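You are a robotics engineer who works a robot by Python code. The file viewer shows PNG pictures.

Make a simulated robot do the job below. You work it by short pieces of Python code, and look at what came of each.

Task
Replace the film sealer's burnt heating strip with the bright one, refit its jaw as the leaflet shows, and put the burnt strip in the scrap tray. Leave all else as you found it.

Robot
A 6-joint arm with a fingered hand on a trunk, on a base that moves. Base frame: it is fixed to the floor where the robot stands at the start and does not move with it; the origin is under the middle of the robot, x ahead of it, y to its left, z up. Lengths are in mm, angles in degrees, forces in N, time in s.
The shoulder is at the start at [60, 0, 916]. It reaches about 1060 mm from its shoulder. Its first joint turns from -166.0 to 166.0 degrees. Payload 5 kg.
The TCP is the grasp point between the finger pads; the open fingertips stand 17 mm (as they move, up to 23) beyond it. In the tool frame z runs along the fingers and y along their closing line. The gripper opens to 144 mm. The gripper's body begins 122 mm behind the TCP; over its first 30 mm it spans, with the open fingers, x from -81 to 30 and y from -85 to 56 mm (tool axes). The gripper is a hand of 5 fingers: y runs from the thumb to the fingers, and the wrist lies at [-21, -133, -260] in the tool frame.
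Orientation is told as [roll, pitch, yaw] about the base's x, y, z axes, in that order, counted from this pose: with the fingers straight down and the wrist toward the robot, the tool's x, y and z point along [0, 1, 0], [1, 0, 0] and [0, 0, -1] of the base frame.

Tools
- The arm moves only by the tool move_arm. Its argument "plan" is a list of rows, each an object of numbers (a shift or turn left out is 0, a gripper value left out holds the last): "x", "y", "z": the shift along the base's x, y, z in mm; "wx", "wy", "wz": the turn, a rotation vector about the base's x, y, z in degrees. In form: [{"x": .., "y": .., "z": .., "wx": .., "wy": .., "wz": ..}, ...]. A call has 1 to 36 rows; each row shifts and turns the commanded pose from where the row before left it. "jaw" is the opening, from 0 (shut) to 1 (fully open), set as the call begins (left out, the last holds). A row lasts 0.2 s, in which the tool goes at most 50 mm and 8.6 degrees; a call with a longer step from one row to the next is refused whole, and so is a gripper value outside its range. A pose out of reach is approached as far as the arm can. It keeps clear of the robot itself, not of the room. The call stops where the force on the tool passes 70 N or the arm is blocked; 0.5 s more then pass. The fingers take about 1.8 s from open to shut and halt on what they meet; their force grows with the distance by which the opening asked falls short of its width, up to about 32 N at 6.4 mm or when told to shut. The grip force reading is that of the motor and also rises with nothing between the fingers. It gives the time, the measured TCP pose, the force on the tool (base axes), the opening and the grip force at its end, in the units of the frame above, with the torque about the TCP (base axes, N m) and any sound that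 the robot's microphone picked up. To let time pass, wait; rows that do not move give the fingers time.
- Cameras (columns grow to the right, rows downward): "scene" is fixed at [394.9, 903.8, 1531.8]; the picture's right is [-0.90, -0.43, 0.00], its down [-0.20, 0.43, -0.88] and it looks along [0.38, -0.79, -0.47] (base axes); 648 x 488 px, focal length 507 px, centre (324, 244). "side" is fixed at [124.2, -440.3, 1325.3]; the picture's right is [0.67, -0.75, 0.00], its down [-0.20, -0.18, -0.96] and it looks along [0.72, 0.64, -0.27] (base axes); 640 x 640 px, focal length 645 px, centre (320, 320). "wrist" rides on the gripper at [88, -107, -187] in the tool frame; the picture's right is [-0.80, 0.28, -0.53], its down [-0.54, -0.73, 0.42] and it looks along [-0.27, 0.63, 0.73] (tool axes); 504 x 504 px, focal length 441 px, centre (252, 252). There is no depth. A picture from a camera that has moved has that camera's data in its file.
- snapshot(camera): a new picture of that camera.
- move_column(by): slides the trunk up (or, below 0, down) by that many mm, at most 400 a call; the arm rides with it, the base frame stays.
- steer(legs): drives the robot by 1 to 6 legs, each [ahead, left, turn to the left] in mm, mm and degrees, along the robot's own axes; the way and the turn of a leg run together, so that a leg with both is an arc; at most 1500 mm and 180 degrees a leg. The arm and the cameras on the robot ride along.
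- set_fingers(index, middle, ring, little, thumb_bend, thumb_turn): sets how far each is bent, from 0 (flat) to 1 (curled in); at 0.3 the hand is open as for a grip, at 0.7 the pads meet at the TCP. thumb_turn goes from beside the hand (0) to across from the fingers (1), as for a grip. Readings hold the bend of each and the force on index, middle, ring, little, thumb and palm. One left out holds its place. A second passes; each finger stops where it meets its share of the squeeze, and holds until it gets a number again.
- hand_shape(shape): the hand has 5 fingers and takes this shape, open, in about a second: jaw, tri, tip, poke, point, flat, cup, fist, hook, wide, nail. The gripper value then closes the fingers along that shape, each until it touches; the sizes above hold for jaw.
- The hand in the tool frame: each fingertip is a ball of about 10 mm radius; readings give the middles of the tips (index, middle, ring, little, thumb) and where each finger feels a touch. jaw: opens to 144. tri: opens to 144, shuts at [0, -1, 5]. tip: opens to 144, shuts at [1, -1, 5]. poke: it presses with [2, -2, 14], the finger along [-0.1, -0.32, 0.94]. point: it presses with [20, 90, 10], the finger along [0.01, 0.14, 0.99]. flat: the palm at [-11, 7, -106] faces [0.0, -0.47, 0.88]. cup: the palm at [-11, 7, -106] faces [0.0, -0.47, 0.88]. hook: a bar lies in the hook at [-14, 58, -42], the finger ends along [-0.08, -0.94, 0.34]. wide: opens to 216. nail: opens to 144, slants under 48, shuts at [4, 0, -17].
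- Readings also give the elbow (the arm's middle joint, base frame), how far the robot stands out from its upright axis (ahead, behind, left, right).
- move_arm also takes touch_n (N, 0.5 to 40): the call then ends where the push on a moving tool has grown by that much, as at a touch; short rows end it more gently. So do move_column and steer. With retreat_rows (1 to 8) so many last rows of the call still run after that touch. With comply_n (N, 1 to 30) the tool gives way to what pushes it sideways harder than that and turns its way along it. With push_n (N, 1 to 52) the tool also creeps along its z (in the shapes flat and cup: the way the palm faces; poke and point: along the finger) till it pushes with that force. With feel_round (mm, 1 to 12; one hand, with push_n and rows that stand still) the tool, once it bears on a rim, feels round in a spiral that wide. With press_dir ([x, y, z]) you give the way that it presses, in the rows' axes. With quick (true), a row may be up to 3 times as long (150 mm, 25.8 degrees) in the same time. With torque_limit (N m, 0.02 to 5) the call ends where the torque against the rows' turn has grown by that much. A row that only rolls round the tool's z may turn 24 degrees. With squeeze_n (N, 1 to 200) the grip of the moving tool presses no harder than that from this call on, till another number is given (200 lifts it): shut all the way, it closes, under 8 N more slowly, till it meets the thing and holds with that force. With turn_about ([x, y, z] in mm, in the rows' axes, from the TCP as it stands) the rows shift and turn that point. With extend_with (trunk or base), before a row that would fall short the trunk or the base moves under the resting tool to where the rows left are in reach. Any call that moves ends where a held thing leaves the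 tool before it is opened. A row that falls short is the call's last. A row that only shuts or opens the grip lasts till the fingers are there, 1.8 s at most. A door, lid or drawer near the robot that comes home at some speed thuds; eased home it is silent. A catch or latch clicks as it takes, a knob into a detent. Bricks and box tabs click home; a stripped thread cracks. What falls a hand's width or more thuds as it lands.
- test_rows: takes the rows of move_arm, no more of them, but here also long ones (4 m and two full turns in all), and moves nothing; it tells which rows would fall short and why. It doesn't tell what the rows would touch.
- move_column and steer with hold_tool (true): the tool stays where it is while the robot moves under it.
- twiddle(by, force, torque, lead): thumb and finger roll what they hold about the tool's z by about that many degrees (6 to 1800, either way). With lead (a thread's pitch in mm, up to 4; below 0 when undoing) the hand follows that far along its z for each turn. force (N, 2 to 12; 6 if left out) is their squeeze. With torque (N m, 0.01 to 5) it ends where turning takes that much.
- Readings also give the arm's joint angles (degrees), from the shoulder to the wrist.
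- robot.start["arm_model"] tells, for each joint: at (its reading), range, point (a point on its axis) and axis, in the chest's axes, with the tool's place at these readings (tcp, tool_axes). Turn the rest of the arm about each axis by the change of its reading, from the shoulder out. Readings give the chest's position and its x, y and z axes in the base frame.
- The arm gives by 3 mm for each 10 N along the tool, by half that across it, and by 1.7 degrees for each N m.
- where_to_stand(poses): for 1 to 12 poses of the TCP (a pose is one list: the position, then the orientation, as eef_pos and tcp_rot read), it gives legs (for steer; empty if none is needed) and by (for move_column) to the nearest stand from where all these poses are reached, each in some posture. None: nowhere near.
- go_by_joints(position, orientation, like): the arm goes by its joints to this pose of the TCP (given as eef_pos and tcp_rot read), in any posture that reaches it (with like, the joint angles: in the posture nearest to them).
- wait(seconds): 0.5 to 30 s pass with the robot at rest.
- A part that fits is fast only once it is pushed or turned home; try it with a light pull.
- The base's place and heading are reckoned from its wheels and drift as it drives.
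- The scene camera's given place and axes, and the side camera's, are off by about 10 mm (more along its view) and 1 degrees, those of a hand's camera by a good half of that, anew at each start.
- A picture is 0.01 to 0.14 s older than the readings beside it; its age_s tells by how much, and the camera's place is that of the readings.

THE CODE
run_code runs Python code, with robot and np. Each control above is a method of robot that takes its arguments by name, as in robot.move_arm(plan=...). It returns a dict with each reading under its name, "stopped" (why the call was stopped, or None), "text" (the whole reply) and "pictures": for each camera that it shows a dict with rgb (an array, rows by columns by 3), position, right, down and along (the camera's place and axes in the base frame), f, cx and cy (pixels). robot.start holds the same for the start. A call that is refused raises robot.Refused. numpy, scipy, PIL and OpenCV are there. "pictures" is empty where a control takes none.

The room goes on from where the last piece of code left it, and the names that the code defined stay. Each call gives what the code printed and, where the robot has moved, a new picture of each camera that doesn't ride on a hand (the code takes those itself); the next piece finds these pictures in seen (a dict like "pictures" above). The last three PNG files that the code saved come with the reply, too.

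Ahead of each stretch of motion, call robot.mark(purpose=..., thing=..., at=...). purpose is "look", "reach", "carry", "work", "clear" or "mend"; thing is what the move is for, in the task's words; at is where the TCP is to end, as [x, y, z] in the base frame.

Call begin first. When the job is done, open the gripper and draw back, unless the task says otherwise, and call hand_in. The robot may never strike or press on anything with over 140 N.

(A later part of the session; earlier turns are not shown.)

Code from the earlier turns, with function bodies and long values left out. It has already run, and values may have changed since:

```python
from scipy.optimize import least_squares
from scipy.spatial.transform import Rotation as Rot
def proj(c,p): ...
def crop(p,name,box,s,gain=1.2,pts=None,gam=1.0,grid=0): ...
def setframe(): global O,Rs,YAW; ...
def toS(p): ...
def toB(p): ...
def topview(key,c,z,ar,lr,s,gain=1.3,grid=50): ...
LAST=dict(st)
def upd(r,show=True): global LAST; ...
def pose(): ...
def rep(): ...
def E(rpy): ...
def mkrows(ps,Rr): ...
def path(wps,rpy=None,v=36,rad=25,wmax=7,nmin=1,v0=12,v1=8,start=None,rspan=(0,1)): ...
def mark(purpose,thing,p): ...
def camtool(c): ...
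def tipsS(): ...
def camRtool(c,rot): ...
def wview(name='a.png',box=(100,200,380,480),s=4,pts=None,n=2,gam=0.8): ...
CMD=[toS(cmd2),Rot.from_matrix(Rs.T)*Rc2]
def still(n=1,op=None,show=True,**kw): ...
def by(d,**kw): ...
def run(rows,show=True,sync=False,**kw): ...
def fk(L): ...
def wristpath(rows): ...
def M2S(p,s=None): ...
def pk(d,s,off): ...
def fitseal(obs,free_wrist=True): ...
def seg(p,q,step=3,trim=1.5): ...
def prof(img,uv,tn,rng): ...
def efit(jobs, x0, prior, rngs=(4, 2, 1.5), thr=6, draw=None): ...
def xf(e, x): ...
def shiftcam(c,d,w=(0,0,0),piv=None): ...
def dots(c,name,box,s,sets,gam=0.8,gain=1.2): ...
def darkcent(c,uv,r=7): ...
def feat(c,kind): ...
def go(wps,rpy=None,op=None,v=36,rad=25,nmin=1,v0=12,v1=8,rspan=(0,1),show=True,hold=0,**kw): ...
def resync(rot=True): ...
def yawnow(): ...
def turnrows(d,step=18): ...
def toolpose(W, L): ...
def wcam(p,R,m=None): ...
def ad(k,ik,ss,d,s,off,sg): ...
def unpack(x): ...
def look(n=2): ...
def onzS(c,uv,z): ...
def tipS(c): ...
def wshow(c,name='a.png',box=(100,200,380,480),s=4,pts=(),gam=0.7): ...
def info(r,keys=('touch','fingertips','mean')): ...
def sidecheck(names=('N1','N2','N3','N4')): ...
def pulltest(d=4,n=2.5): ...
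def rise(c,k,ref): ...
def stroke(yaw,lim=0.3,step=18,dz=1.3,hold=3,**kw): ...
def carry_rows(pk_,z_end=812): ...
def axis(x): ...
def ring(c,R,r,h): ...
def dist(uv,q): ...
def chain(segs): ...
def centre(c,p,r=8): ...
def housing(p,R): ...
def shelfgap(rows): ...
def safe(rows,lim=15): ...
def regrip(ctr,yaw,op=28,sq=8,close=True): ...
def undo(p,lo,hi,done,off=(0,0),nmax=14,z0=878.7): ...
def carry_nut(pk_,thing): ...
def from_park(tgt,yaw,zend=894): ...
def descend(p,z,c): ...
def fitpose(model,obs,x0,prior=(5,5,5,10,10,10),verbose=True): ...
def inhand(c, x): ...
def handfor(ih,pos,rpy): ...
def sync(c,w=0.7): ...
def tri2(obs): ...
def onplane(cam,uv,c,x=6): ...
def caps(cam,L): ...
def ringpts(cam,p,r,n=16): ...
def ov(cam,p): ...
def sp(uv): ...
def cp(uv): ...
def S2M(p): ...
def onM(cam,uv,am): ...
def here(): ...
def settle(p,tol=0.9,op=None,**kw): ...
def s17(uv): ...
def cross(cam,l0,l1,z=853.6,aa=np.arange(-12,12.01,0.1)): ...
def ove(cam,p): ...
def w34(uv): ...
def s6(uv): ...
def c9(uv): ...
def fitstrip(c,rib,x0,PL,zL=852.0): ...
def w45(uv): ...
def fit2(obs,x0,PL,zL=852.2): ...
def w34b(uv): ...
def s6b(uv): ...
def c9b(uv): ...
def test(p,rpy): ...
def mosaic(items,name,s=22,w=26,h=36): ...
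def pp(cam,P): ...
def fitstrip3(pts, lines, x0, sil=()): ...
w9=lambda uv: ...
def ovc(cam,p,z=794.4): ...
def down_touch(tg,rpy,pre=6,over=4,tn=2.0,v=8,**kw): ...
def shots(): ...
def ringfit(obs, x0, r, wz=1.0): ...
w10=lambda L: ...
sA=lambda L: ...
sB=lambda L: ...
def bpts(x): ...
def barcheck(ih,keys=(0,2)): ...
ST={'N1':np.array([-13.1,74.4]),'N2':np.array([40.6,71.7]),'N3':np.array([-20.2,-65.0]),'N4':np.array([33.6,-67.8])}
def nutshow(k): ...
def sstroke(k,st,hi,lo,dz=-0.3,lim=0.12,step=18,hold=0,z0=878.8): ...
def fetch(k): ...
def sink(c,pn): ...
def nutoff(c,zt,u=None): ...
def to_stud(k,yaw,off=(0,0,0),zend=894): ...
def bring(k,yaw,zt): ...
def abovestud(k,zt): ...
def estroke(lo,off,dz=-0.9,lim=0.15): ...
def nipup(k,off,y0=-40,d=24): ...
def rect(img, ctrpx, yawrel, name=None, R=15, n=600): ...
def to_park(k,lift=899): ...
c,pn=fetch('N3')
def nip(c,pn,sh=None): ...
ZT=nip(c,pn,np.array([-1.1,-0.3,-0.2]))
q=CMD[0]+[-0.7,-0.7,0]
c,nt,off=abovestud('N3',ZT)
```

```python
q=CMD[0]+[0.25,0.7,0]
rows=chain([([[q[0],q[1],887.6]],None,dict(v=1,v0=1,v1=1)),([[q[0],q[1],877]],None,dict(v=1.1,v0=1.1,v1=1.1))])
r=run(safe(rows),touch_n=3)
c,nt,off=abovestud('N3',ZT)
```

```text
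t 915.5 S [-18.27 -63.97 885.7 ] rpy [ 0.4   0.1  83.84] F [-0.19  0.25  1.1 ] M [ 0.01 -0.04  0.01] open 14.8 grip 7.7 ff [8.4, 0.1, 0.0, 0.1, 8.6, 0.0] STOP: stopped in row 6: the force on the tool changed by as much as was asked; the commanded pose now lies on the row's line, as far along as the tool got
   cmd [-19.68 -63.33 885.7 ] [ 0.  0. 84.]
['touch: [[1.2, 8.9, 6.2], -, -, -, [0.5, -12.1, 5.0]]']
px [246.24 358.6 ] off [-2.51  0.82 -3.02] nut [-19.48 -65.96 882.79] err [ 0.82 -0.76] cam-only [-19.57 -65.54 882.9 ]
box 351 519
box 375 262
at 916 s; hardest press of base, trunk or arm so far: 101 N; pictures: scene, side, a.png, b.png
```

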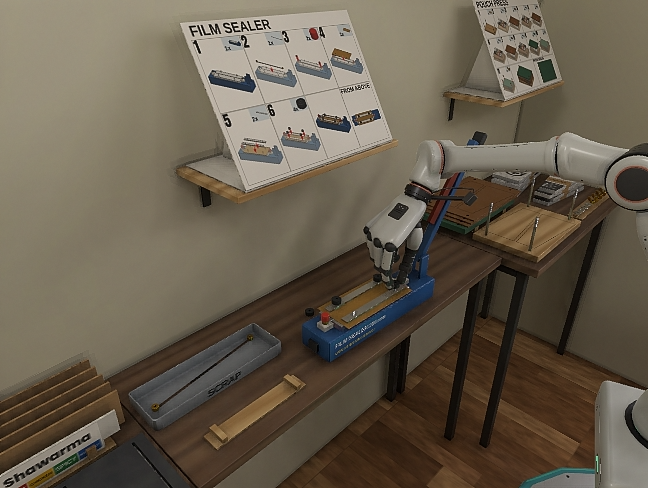

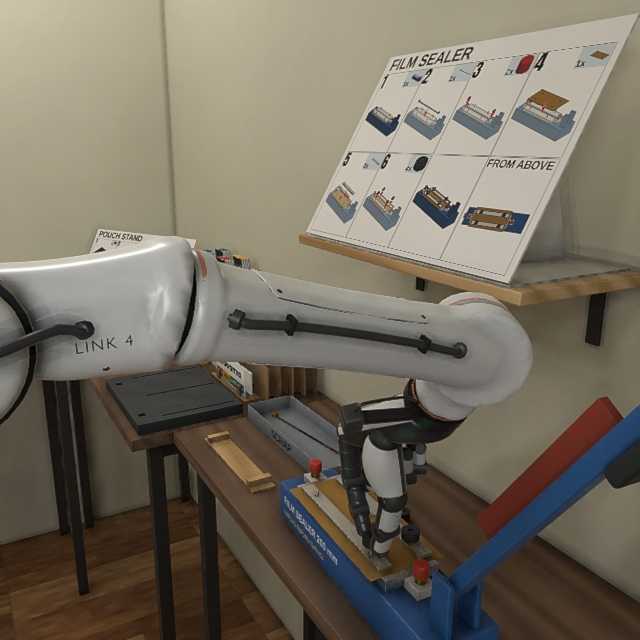

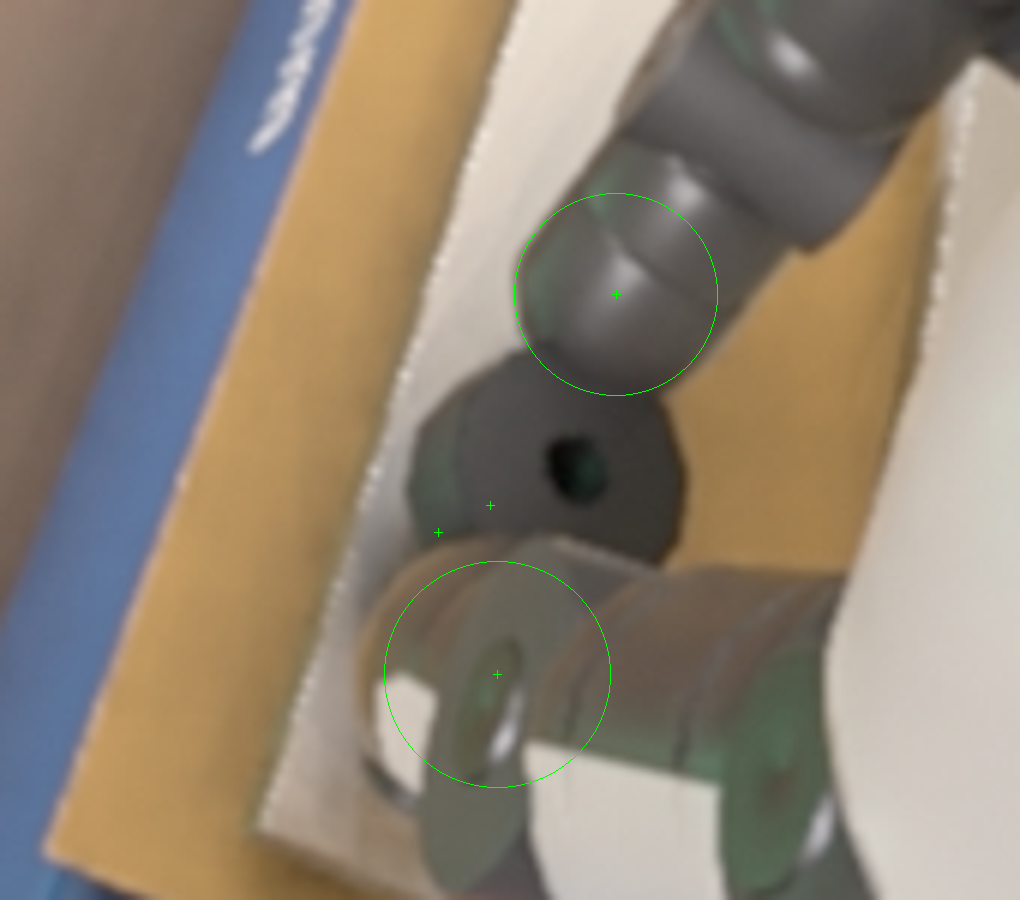

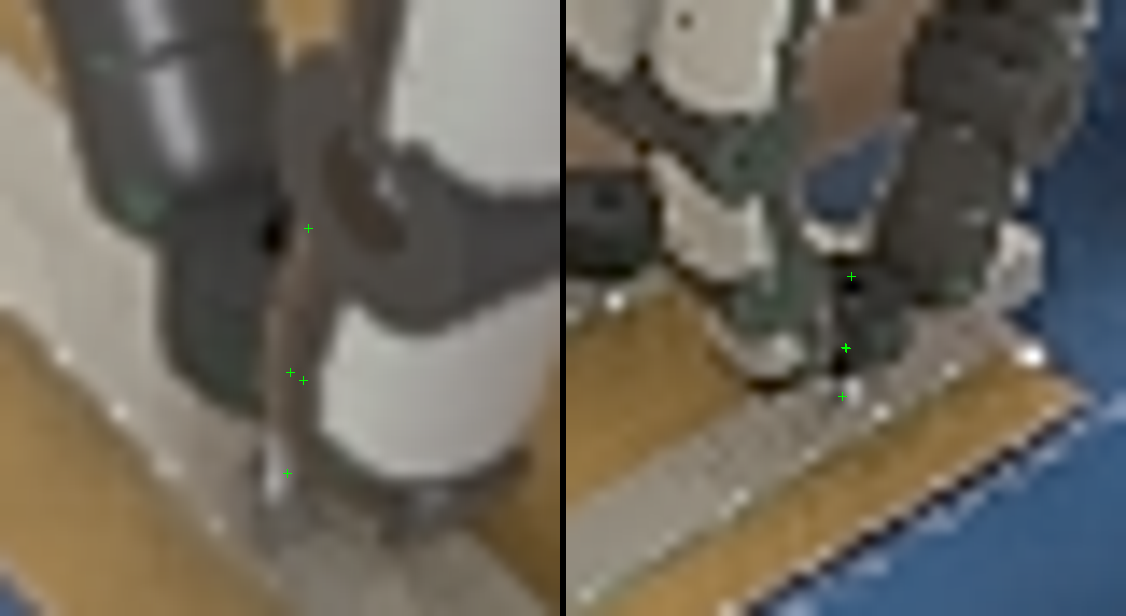

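```python
c=look(5);sd,sc=shots();s=ST['N3']
crop(c,'a.png',(205,325,280,385),13,gam=0.55)
crop(sd,'b.png',(357,527,387,562),28,gam=0.5)
crop(sc,'c.png',(385,274,407,296),40,gam=0.5)
```

```text
at 916 s; hardest press of base, trunk or arm so far: 101 N; pictures: a.png, b.png, c.png
```

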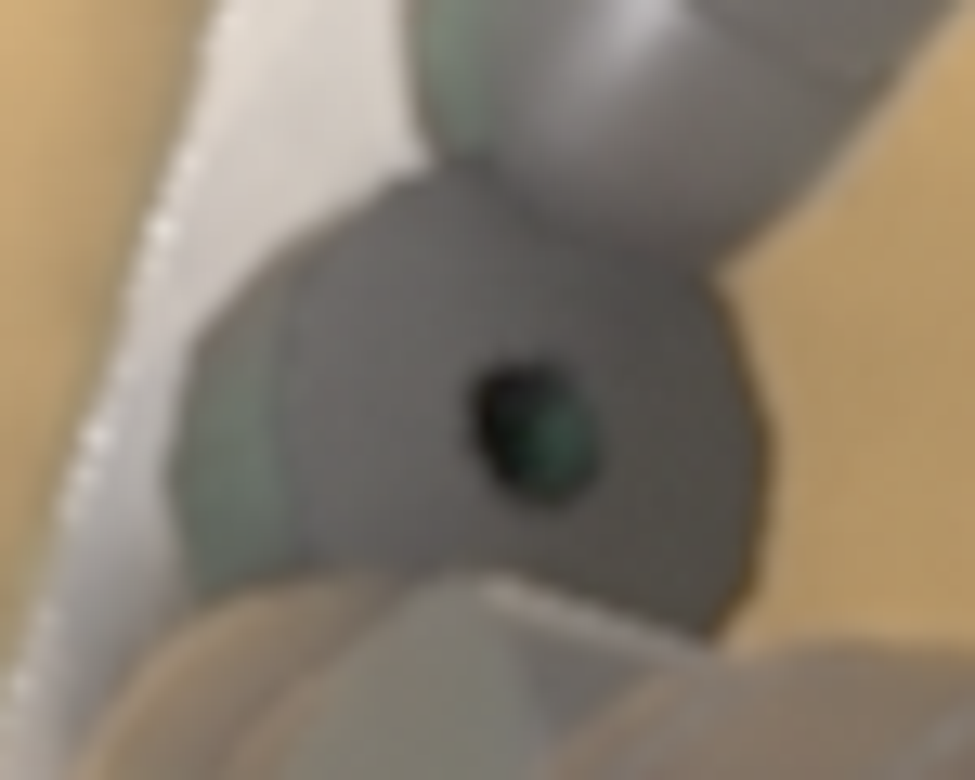

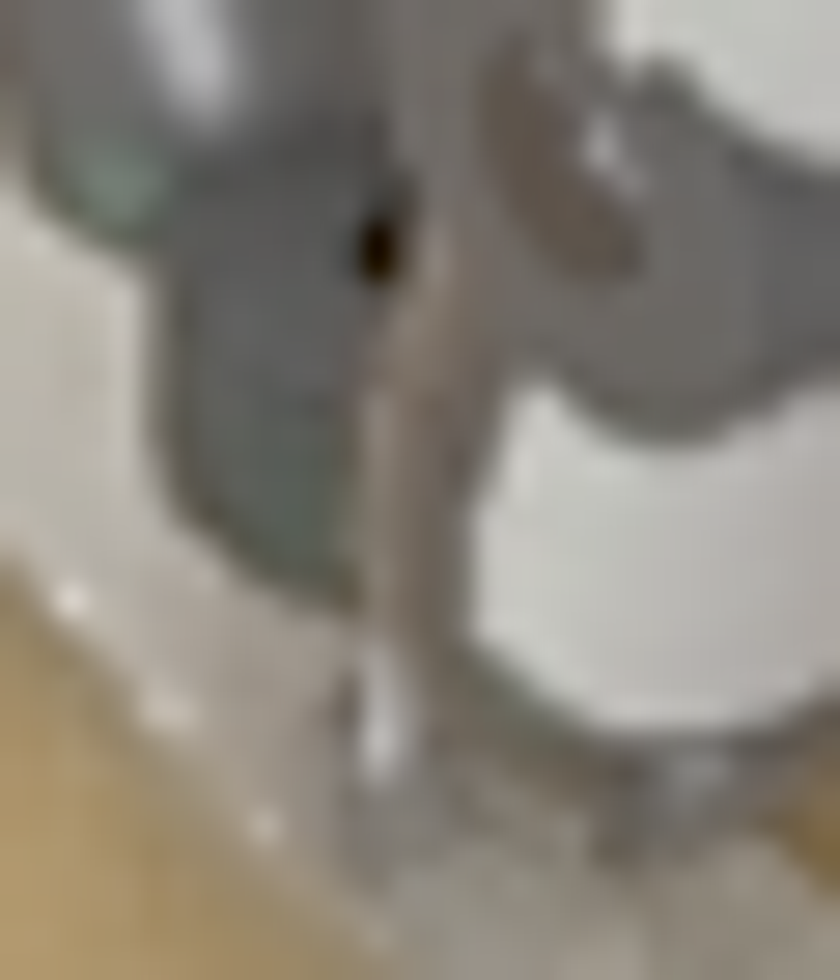

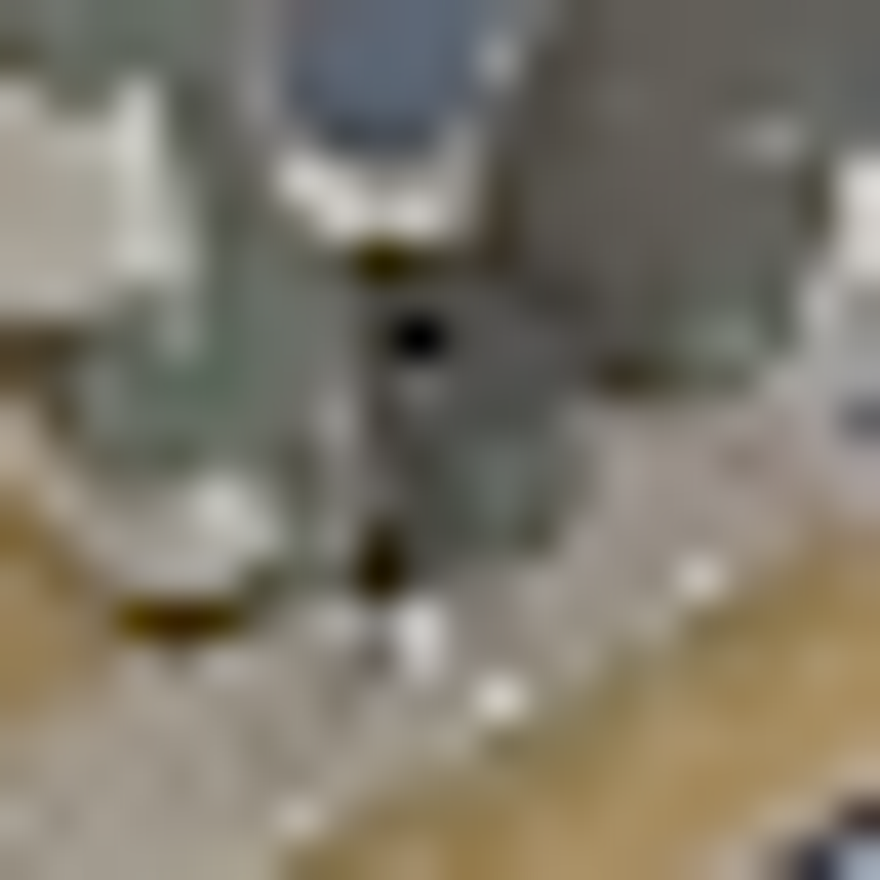

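```python
def nutfit(obs,x0,wt=(0.15,0.15)):
    # obs: (cam, kind, uv list, weight); kind: top / bot ring outline, or hole
    T=np.linspace(0,2*np.pi,121);U=np.stack([np.cos(T),np.sin(T),0*T],1)
    def f(x):
        R=E((x[3],x[4],0));o=[]
        for cam,kind,pts,w,r in obs:
            if kind=='hole': o+=list(w*(proj(cam,toB(x[:3]))-pts[0]));continue
            ring=x[:3]+R.apply(r*U+[0,0,0 if kind=='top' else -9.8]);q=np.array([proj(cam,toB(p)) for p in ring]);m=q[:-1].mean(0)
            for p in pts:
                a=q[:-1];b=q[1:];t=np.clip(((p-a)*(b-a)).sum(1)/((b-a)**2).sum(1),0,1);n=a+t[:,None]*(b-a);d=np.linalg.norm(n-p,axis=1);i=d.argmin()
                o.append(w*d[i]*np.sign(np.linalg.norm(p-m)-np.linalg.norm(n[i]-m)))
        return np.r_[o,wt[0]*x[3],wt[1]*x[4],1.0*(x[2]-x0[2])]
    s=least_squares(f,np.array(x0,float)+[0,0,0,0.1,0.1],diff_step=None,x_scale=1)
    x=s.x;print('top',x[:3],'tilt',x[3:],'bottom',x[:3]+E((x[3],x[4],0)).apply([0,0,-14.4]),'res',s.fun.round(1));return x
W_=lambda L:[np.array(p)/13+[205,325] for p in L]
S_=lambda L:[np.array(p)/28+[357,527] for p in L]
ow=[(c,'hole',W_([(535,428)]),1.5,0),(c,'top',W_([(773,440),(722,282),(757,585),(277,400),(300,272),(395,178)]),1,10.8),(c,'bot',W_([(168,475),(195,345),(200,590)]),1,10.8)]
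os_=[(sd,'top',S_([(160,270)]),1,10.7),(sd,'bot',S_([(160,450),(185,510),(260,580),(350,615)]),1,10.7),(sc,'hole',[np.array([395.45,282.4])],1,0)]
x=nutfit(ow,[-20,-65,882.8,0,0]);x=nutfit(os_,[-20,-65,882.8,0,0]);x=nutfit(ow+os_,[-20,-65,882.8,0,0])
print('stud',tri2([(sd,np.array([351+287/14,519+385/14])),(sc,np.array([375+(851-566)/14,262+350/14]))]))
# the bar as a common reference between the cameras
print('bar corner by wrist',onzS(c,np.array([150+258/6,280+828/6]),859.3))
crop(sd,'b.png',(355,545,400,580),20,gam=0.7)
```

```text
top [-19.86 -65.24 882.96] tilt [ 1.28 -2.66] bottom [-19.19 -64.92 868.58] res [-0.3 -0.2 -0.1  0.3  0.4  0.1  0.5  0.   0.3  0.2 -0.2  0.2 -0.4  0.2]
top [-20.81 -65.79 882.44] tilt [ 0.06 -1.39] bottom [-20.47 -65.77 868.05] res [ 0.1 -0.1 -0.2  0.1  0.3  0.4 -0.3  0.  -0.2 -0.4]
top [-19.63 -64.94 882.26] tilt [ 2.25 -2.93] bottom [-18.89 -64.37 867.89] res [-0.6 -0.2  0.   0.3  0.7 -0.1  0.4 -0.   0.3  0.1 -0.1  0.7  0.5  0.6  0.8  0.8 -0.3 -0.3  0.3 -0.4 -0.5]
stud (array([-20.99, -65.77, 868.44]), np.float64(0.10839627735128943))
bar corner by wrist [-29.68 -94.78 859.3 ]
at 916 s; hardest press of base, trunk or arm so far: 101 N; pictures: b.png
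```

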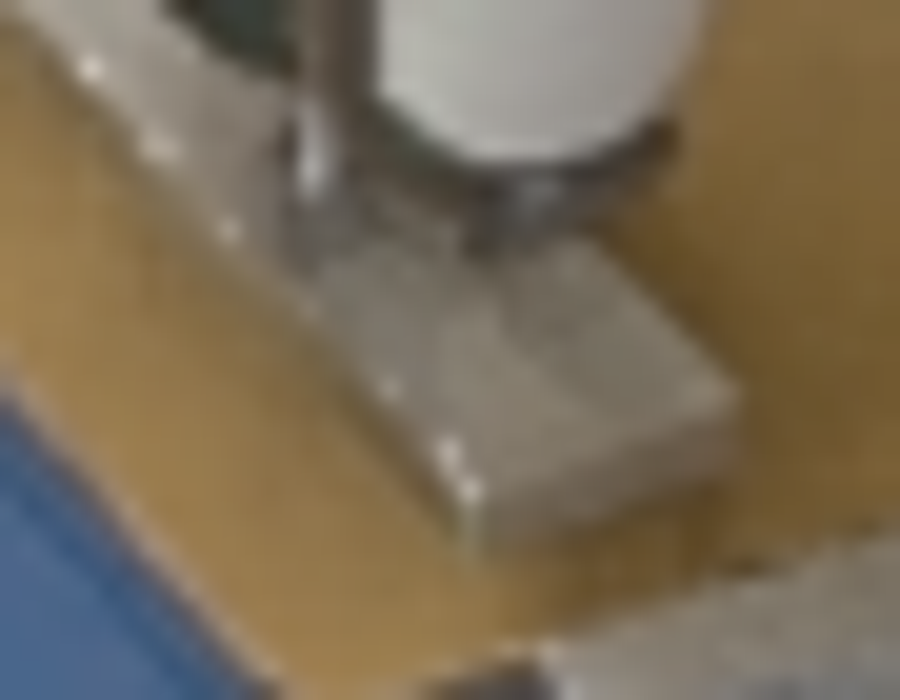

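```python
R1=Rot.from_rotvec([0,2.0,0],degrees=True)*CMD[1];p0=CMD[0].copy();p1=p0+[-0.2,0,0.2]
rows=mkrows([p0,0.5*(p0+p1),p1],[CMD[1],Rot.from_rotvec([0,1.0,0],degrees=True)*CMD[1],R1])
rows+=path([[p1[0],p1[1],877]],None,start=(p1,R1),v=1.1,v0=0.8,v1=1.1)
r=run(safe(rows),touch_n=4.5)
c,nt,off=abovestud('N3',ZT)
```

```text
t 917.4 S [-17.8  -64.13 885.4 ] rpy [ 2.1   0.   83.74] F [-0.92  0.85  1.2 ] M [ 0.03 -0.01  0.  ] open 12.6 grip 7.9 ff [7.6, 0.1, 0.1, 0.1, 7.6, 0.1] STOP: stopped in row 7: the force on the tool changed by as much as was asked; the commanded pose now lies on the row's line, as far along as the tool got
   cmd [-19.88 -63.33 885.4 ] [ 1.99  0.21 84.  ]
['touch: [[0.0, 8.8, 6.1], -, -, -, [-0.2, -12.3, 5.3]]']
px [246.77 358.65] off [-2.38  0.53 -3.03] nut [-18.57 -66.23 882.44] err [ 1.73 -1.03] cam-only [-18.45 -66.04 882.49]
box 351 519
box 375 262
at 917 s; hardest press of base, trunk or arm so far: 101 N; pictures: scene, side, a.png, b.png
```

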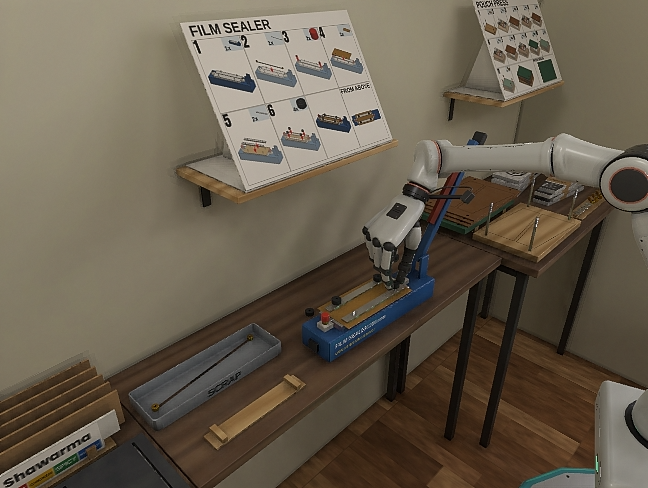

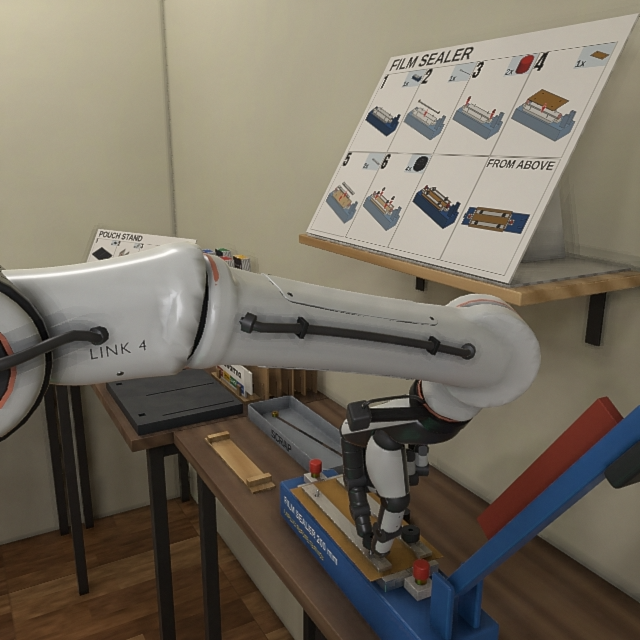

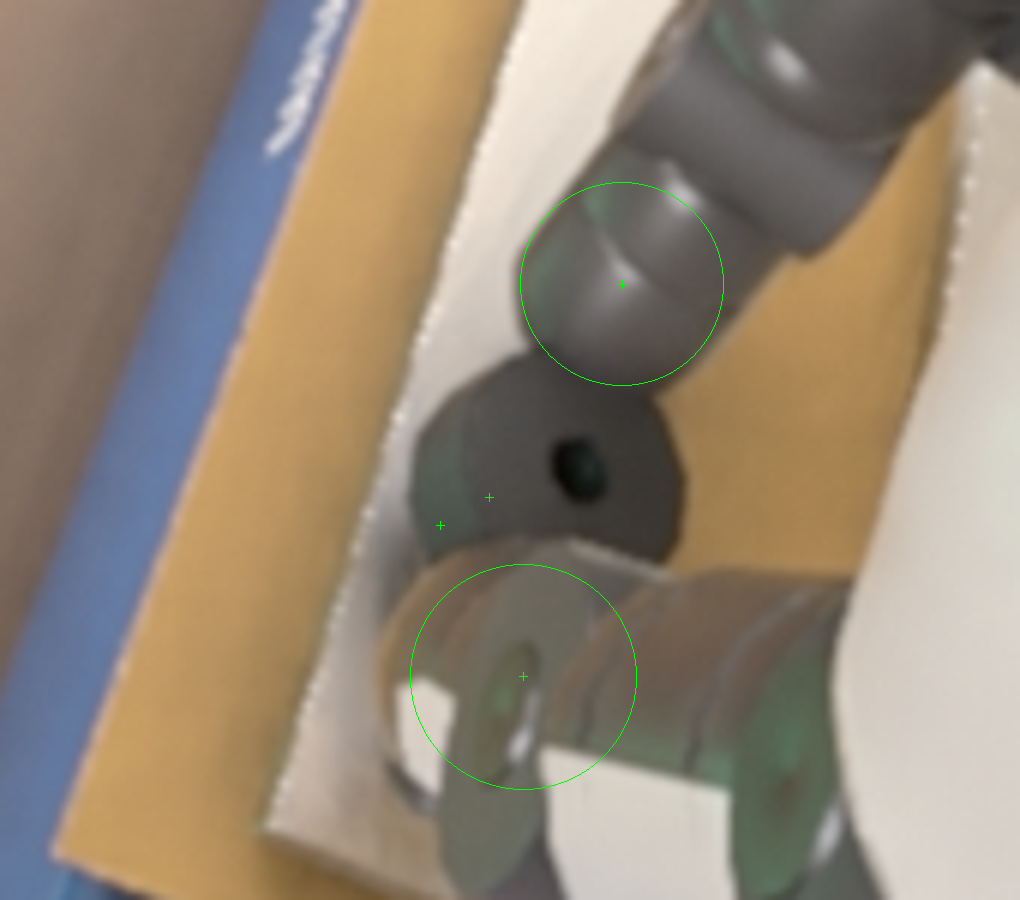

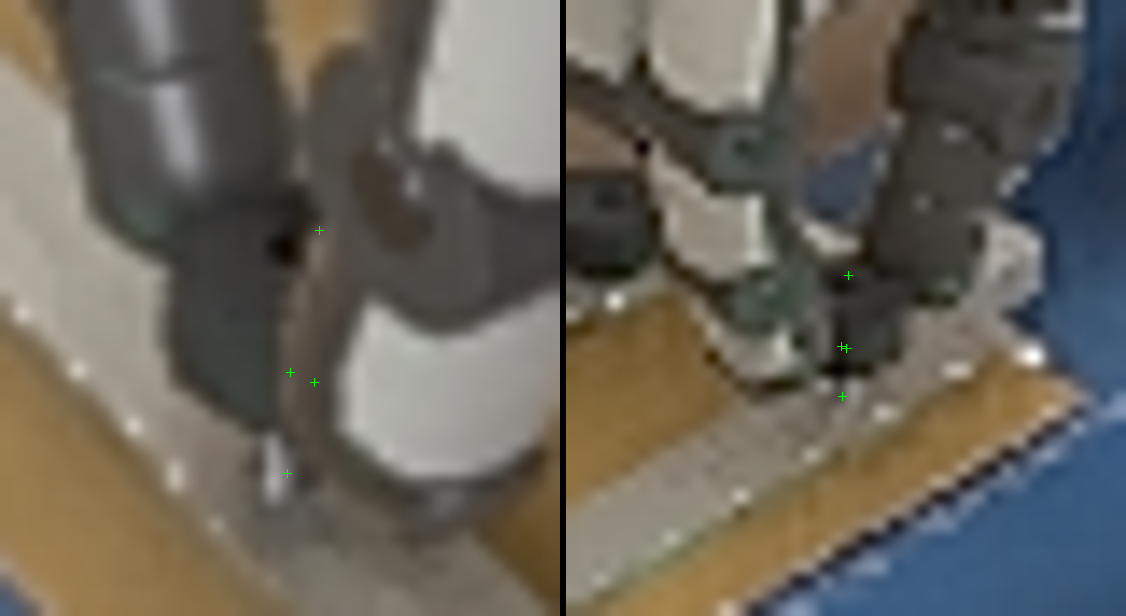

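```python
p0=CMD[0].copy();p1=p0+[-1.1,0.6,0]
rows=mkrows([p0,0.5*(p0+p1),p1,p1],[CMD[1]]*4)
rows+=path([[p1[0],p1[1],877]],None,start=(p1,CMD[1]),v=1.1,v0=0.8,v1=1.1)
r=run(safe(rows),touch_n=4.5)
c,nt,off=abovestud('N3',ZT)
```

```text
t 920.0 S [-20.57 -64.65 880.9 ] rpy [ 2.1   0.1  83.74] F [ 1.81 -1.6   0.8 ] M [-0.02  0.    0.02] open 15.8 grip 7.7 ff [6.8, 0.0, 0.1, 0.0, 8.7, 0.0] STOP: stopped in row 10: the force on the tool changed by as much as was asked; the commanded pose now lies on the row's line, as far along as the tool got
   cmd [-20.98 -62.73 880.9 ] [ 1.99  0.21 84.  ]
['touch: [[1.5, 9.7, 4.7], -, -, -, [0.9, -13.3, 4.6]]']
px [247.04 359.41] off [-2.68  0.26 -3.03] nut [-21.06 -66.8  877.77] err [-0.76 -1.6 ] cam-only [-20.87 -66.32 877.65]
box 351 519
box 375 262
at 920 s; hardest press of base, trunk or arm so far: 101 N; pictures: scene, side, a.png, b.png
```

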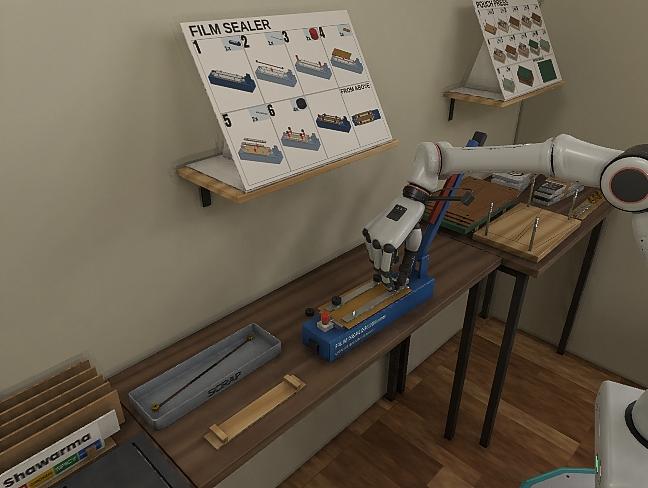

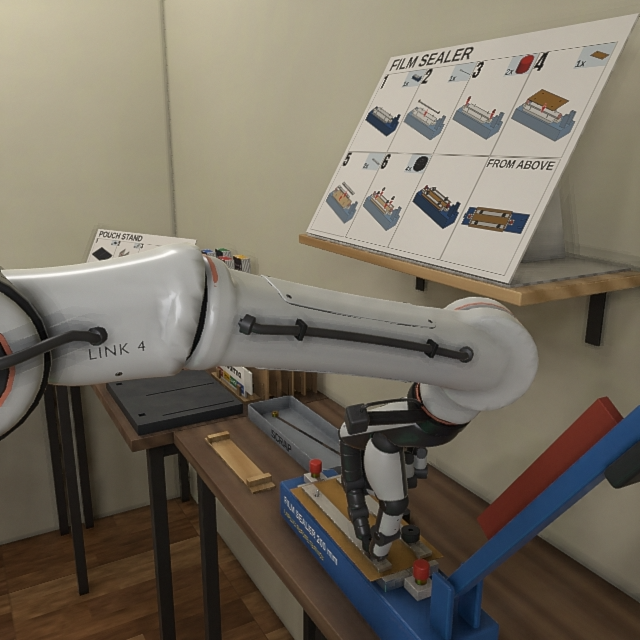

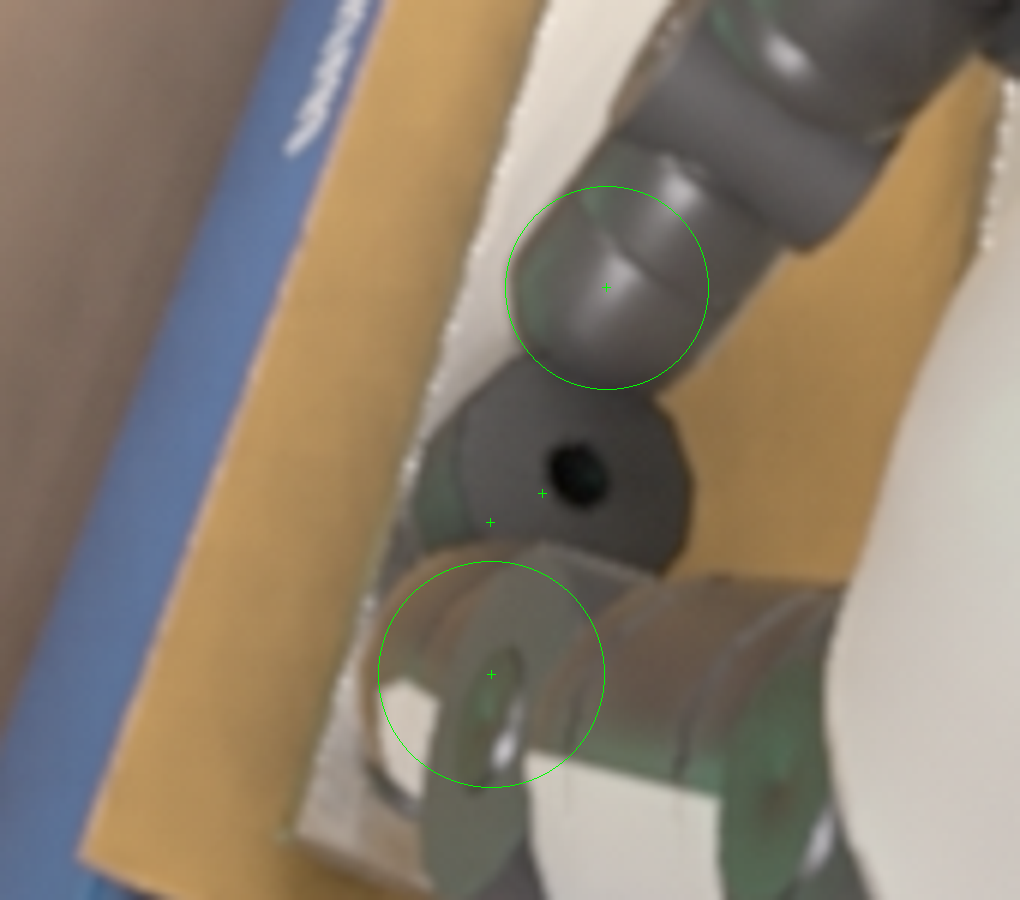

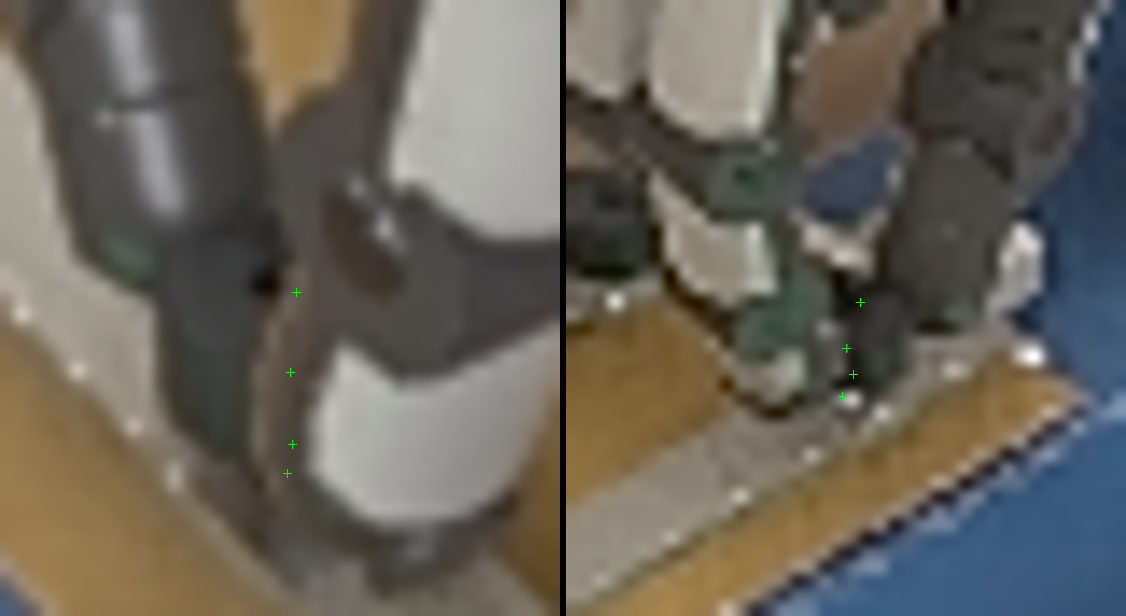

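```python
def estroke(lo,off,dz=-0.9,lim=0.15,pre=None):
    rows=[];p0=CMD[0].copy()
    if pre is not None:
        p1=p0+pre;rows=mkrows([p0,0.5*(p0+p1),p1],[CMD[1]]*3);p0=p1
    y0=yawnow();n=int(np.ceil((y0-lo)/8.3));ys=np.linspace(y0,lo,n+1);o=np.r_[off[:2],0]
    ctr=p0+E((0,0,y0)).apply(o)
    ps=[ctr-E((0,0,y)).apply(o)+[0,0,dz*min(1,i/4)] for i,y in enumerate(ys)]
    rows+=mkrows(ps,[Rot.from_rotvec([0,0,y-y0],degrees=True)*CMD[1] for y in ys])+[dict(x=0)]*2
    r=run(safe(rows),torque_limit=lim);print(np.array(r.get('mean force',r['wrist_force']))@Rs);return r
mark('work','thumb nut',[*ST['N3'],878.7])
r=estroke(-86,np.array([-2.0,0.5]),dz=-0.6,pre=np.array([0.9,-0.9,-1.2]))
c=nutshow('N3')
```

```text
t 925.0 S [-21.25 -67.31 880.5 ] rpy [  2.3   -0.1  -86.46] F [1.8 0.3 3.2] M [ 0.03 -0.01 -0.01] open 16.0 grip 8.4 ff [7.9, 0.1, 0.0, 0.0, 8.6, 0.0] STOP: None
   cmd [-21.15 -67.6  879.1 ] [  1.99   0.21 -86.  ]
[0.57 0.47 3.11]
here [-21.37 -66.48 880.23] hole px [246.34 356.2 ] nut [-20.54 -64.65 876.27]
['touch: [[0.9, 10.0, 5.7], -, -, -, [1.8, -12.7, 3.8]]']
box 351 521
box 375 263
at 925 s; hardest press of base, trunk or arm so far: 101 N; pictures: scene, side, a.png, b.png
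```

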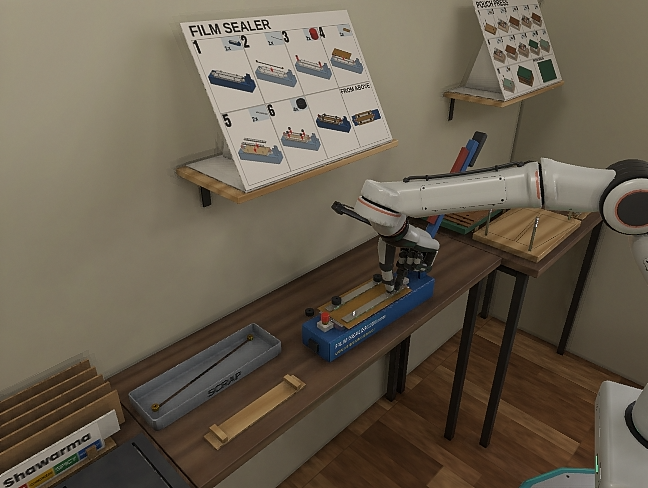

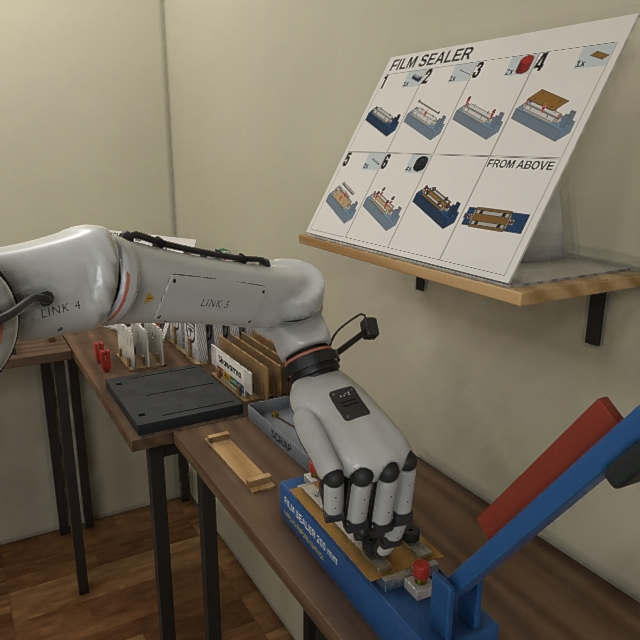

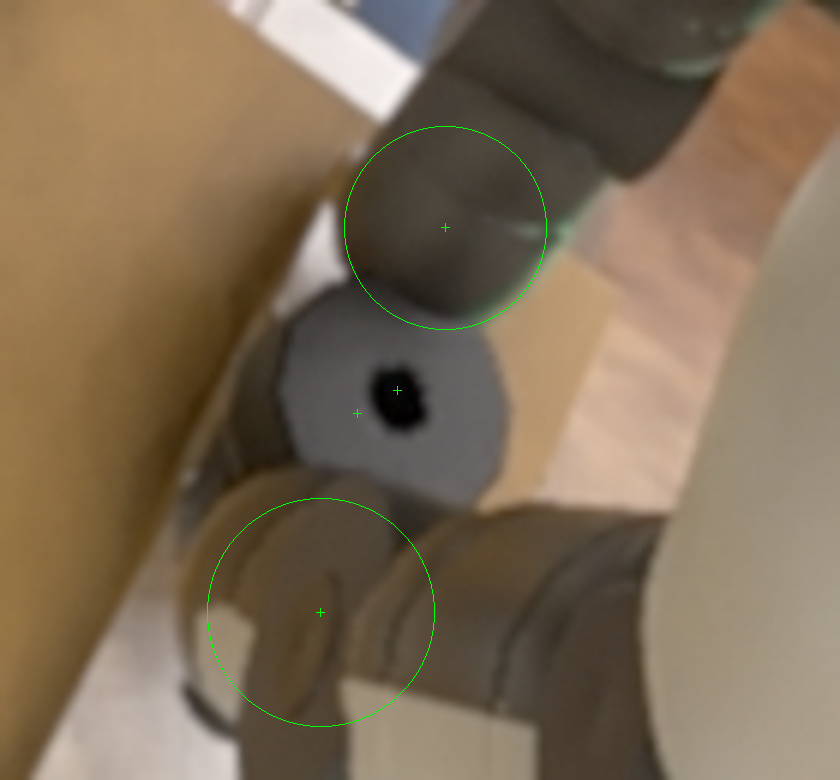

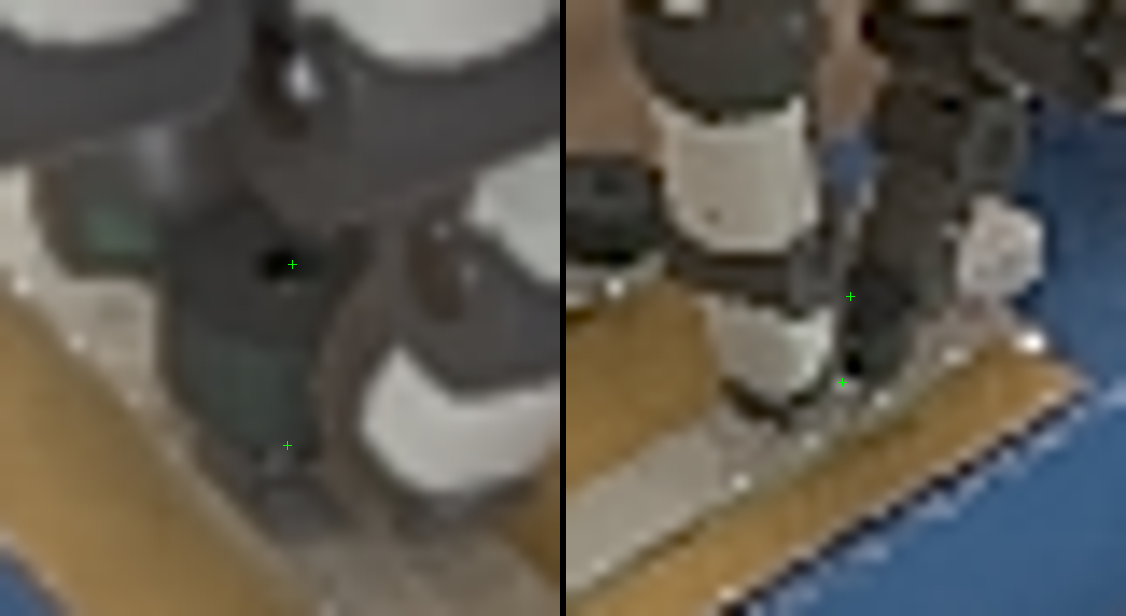

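```python
ST['N3']=np.array([-20.6,-65.3])
S3=dict(done=170,off=np.array([0.2,-0.1,-0.4]))
r,F=sstroke('N3',S3,85,-90,dz=1.6,hold=3)
if F[2]<-1.2 and not r['stopped']:
    for i in range(6):
        r,F=sstroke('N3',S3,85,-90,dz=-0.35)
        if r['stopped'] or max(r['finger forces'])<1 or np.hypot(*F[:2])>9: break
print(S3['done'],S3['off'])
c=nutshow('N3')
```

```text
centre err [-0.7  0.2] e [ 1.4 -0.3] z 880.4 want 879.6 done 170
  stroke: t 933.1 p [-19.59 -65.06 881.5 ] yaw -90.5 F [ 0.54 -1.05 -1.81] Mz 0.03 open 17.9 [7.1, 5.6] None
centre err [ 0.9 -0.2] e [ 0.6 -0.3] z 879.5 want 879.3 done 345.4648853627259
  stroke: t 941.1 p [-19.27 -66.32 879.1 ] yaw -90.5 F [-1.88 -2.23  0.3 ] Mz 0.02 open 17.5 [8.5, 6.7] None
centre err [-0.4  0.3] e [ 1.3 -0.3] z 878.8 want 878.9 done 520.9297707254518
  stroke: t 950.2 p [-19.1  -66.79 878.3 ] yaw -90.3 F [ 0.25 -0.12  0.3 ] Mz 0.01 open 17.7 [6.7, 6.1] None
centre err [0.7 0.8] e [ 0.3 -0.3] z 878.5 want 878.8 done 696.1946560881777
  stroke: t 959.2 p [-19.52 -65.88 877.8 ] yaw -90.3 F [ 0.79 -3.85  0.  ] Mz 0.02 open 16.6 [9.2, 5.5] None
centre err [-0.1  0.3] e [ 1.3 -1.1] z 878.5 want 878.8 done 871.4595414509035
  stroke: t 968.2 p [-20.6  -66.14 878.2 ] yaw -90.4 F [ 1.97 -1.44  0.8 ] Mz 0.01 open 22.5 [6.2, 4.8] None
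centre err [-0.3  0.3] e [ 0.7 -1.3] z 878.2 want 878.8 done 1046.8244268136295
  stroke: t 977.2 p [-19.96 -67.08 878.9 ] yaw -90.5 F [-1.25  2.43  1.5 ] Mz 0.0 open 18.6 [5.2, 7.5] None
centre err [-0.1 -0.5] e [ 1.7 -1.2] z 879.4 want 878.8 done 1222.2893121763555
  stroke: t 987.3 p [-20.5  -66.74 879.3 ] yaw -90.4 F [-0.46  2.59 -0.2 ] Mz 0.03 open 19.9 [5.7, 8.4] None
1397.6541975390815 [ 0.2  -0.52 -0.51]
here [-20.57 -65.81 878.92] hole px [246.45 354.94] nut [-19.59 -64.56 874.85]
['touch: [[-0.3, 10.3, 4.7], -, -, -, [2.1, -11.1, 5.7]]']
box 351 521
box 375 263
at 987 s; hardest press of base, trunk or arm so far: 101 N; pictures: scene, side, a.png, b.png
```

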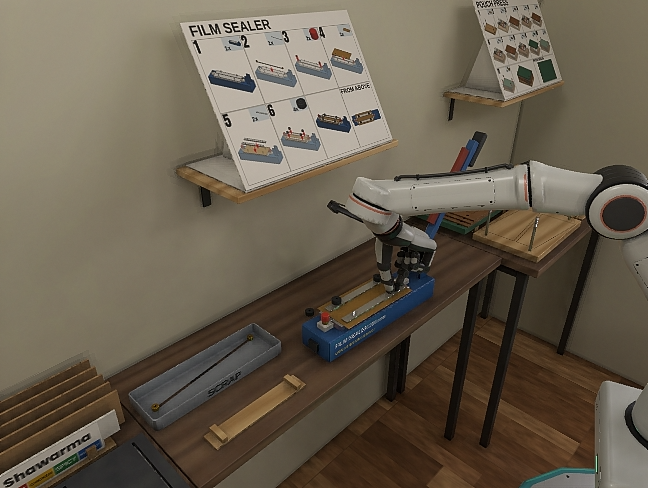

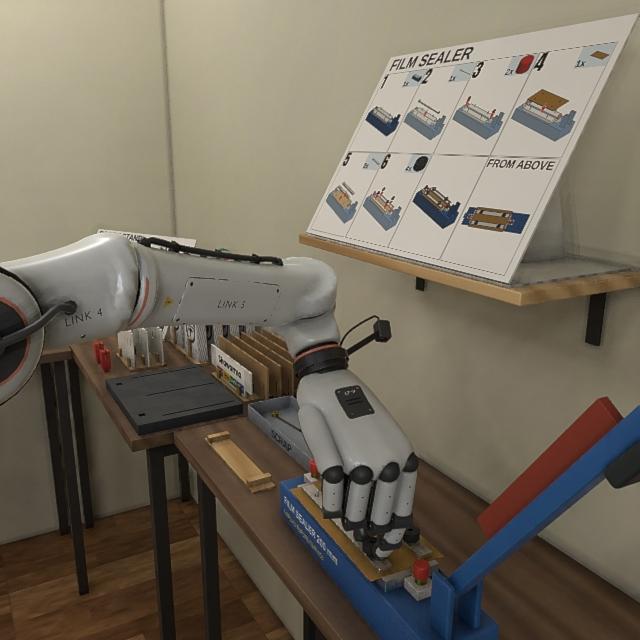

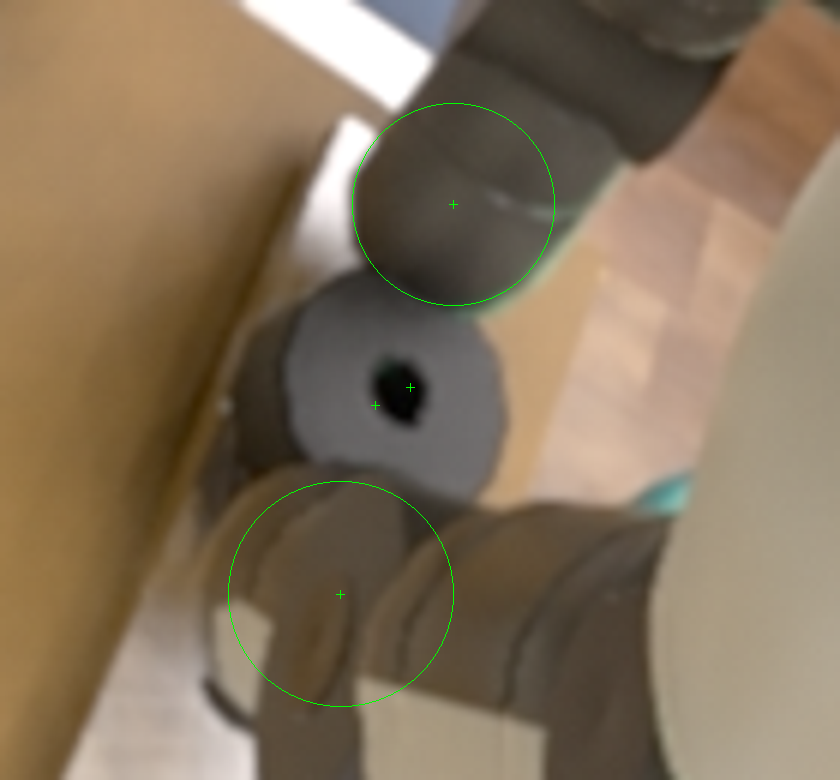

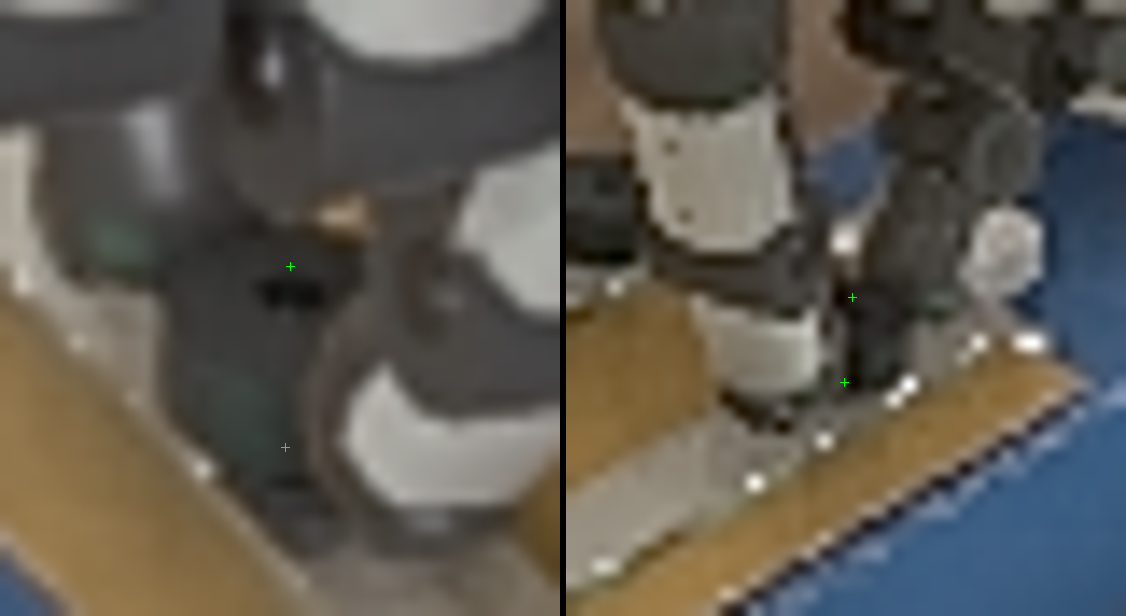

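```python
r,F=sstroke('N3',S3,85,-90,dz=-0.1,lim=0.11,step=13,hold=0)
print(S3['done'],r['moment'],CMD[1].as_euler('xyz',degrees=True));print(r['text'][-200:])
c=nutshow('N3')
```

```text
centre err [ 0.7 -0.2] e [ 0.6 -0.2] z 877.5 want 878.8 done 1397.6541975390815
  stroke: t 997.0 p [-19.96 -66.14 878.8 ] yaw -89.6 F [ 0.44 -0.06  0.9 ] Mz 0.16 open 20.4 [8.1, 7.7] stopped in row 15: the torque grew by the amount asked; the commanded pose is now the measured one
1572.2190829018073 [0.01, 0.01, 0.16] [  0.4   -0.2  -89.56]
0, -0.0005], [0.0014, 0.0005, 1.0]]
hardest press of base, trunk or arm so far: 101 N
stops so far: 2
stopped in row 15: the torque grew by the amount asked; the commanded pose is now the measured one
here [-19.95 -65.67 878.98] hole px [247.21 355.53] nut [-19.37 -64.82 875.45]
['touch: [[-1.4, 12.1, 6.6], -, -, -, [1.5, -11.0, 5.6]]']
box 351 521
box 375 263
at 997 s; hardest press of base, trunk or arm so far: 101 N; pictures: scene, side, a.png, b.png
```

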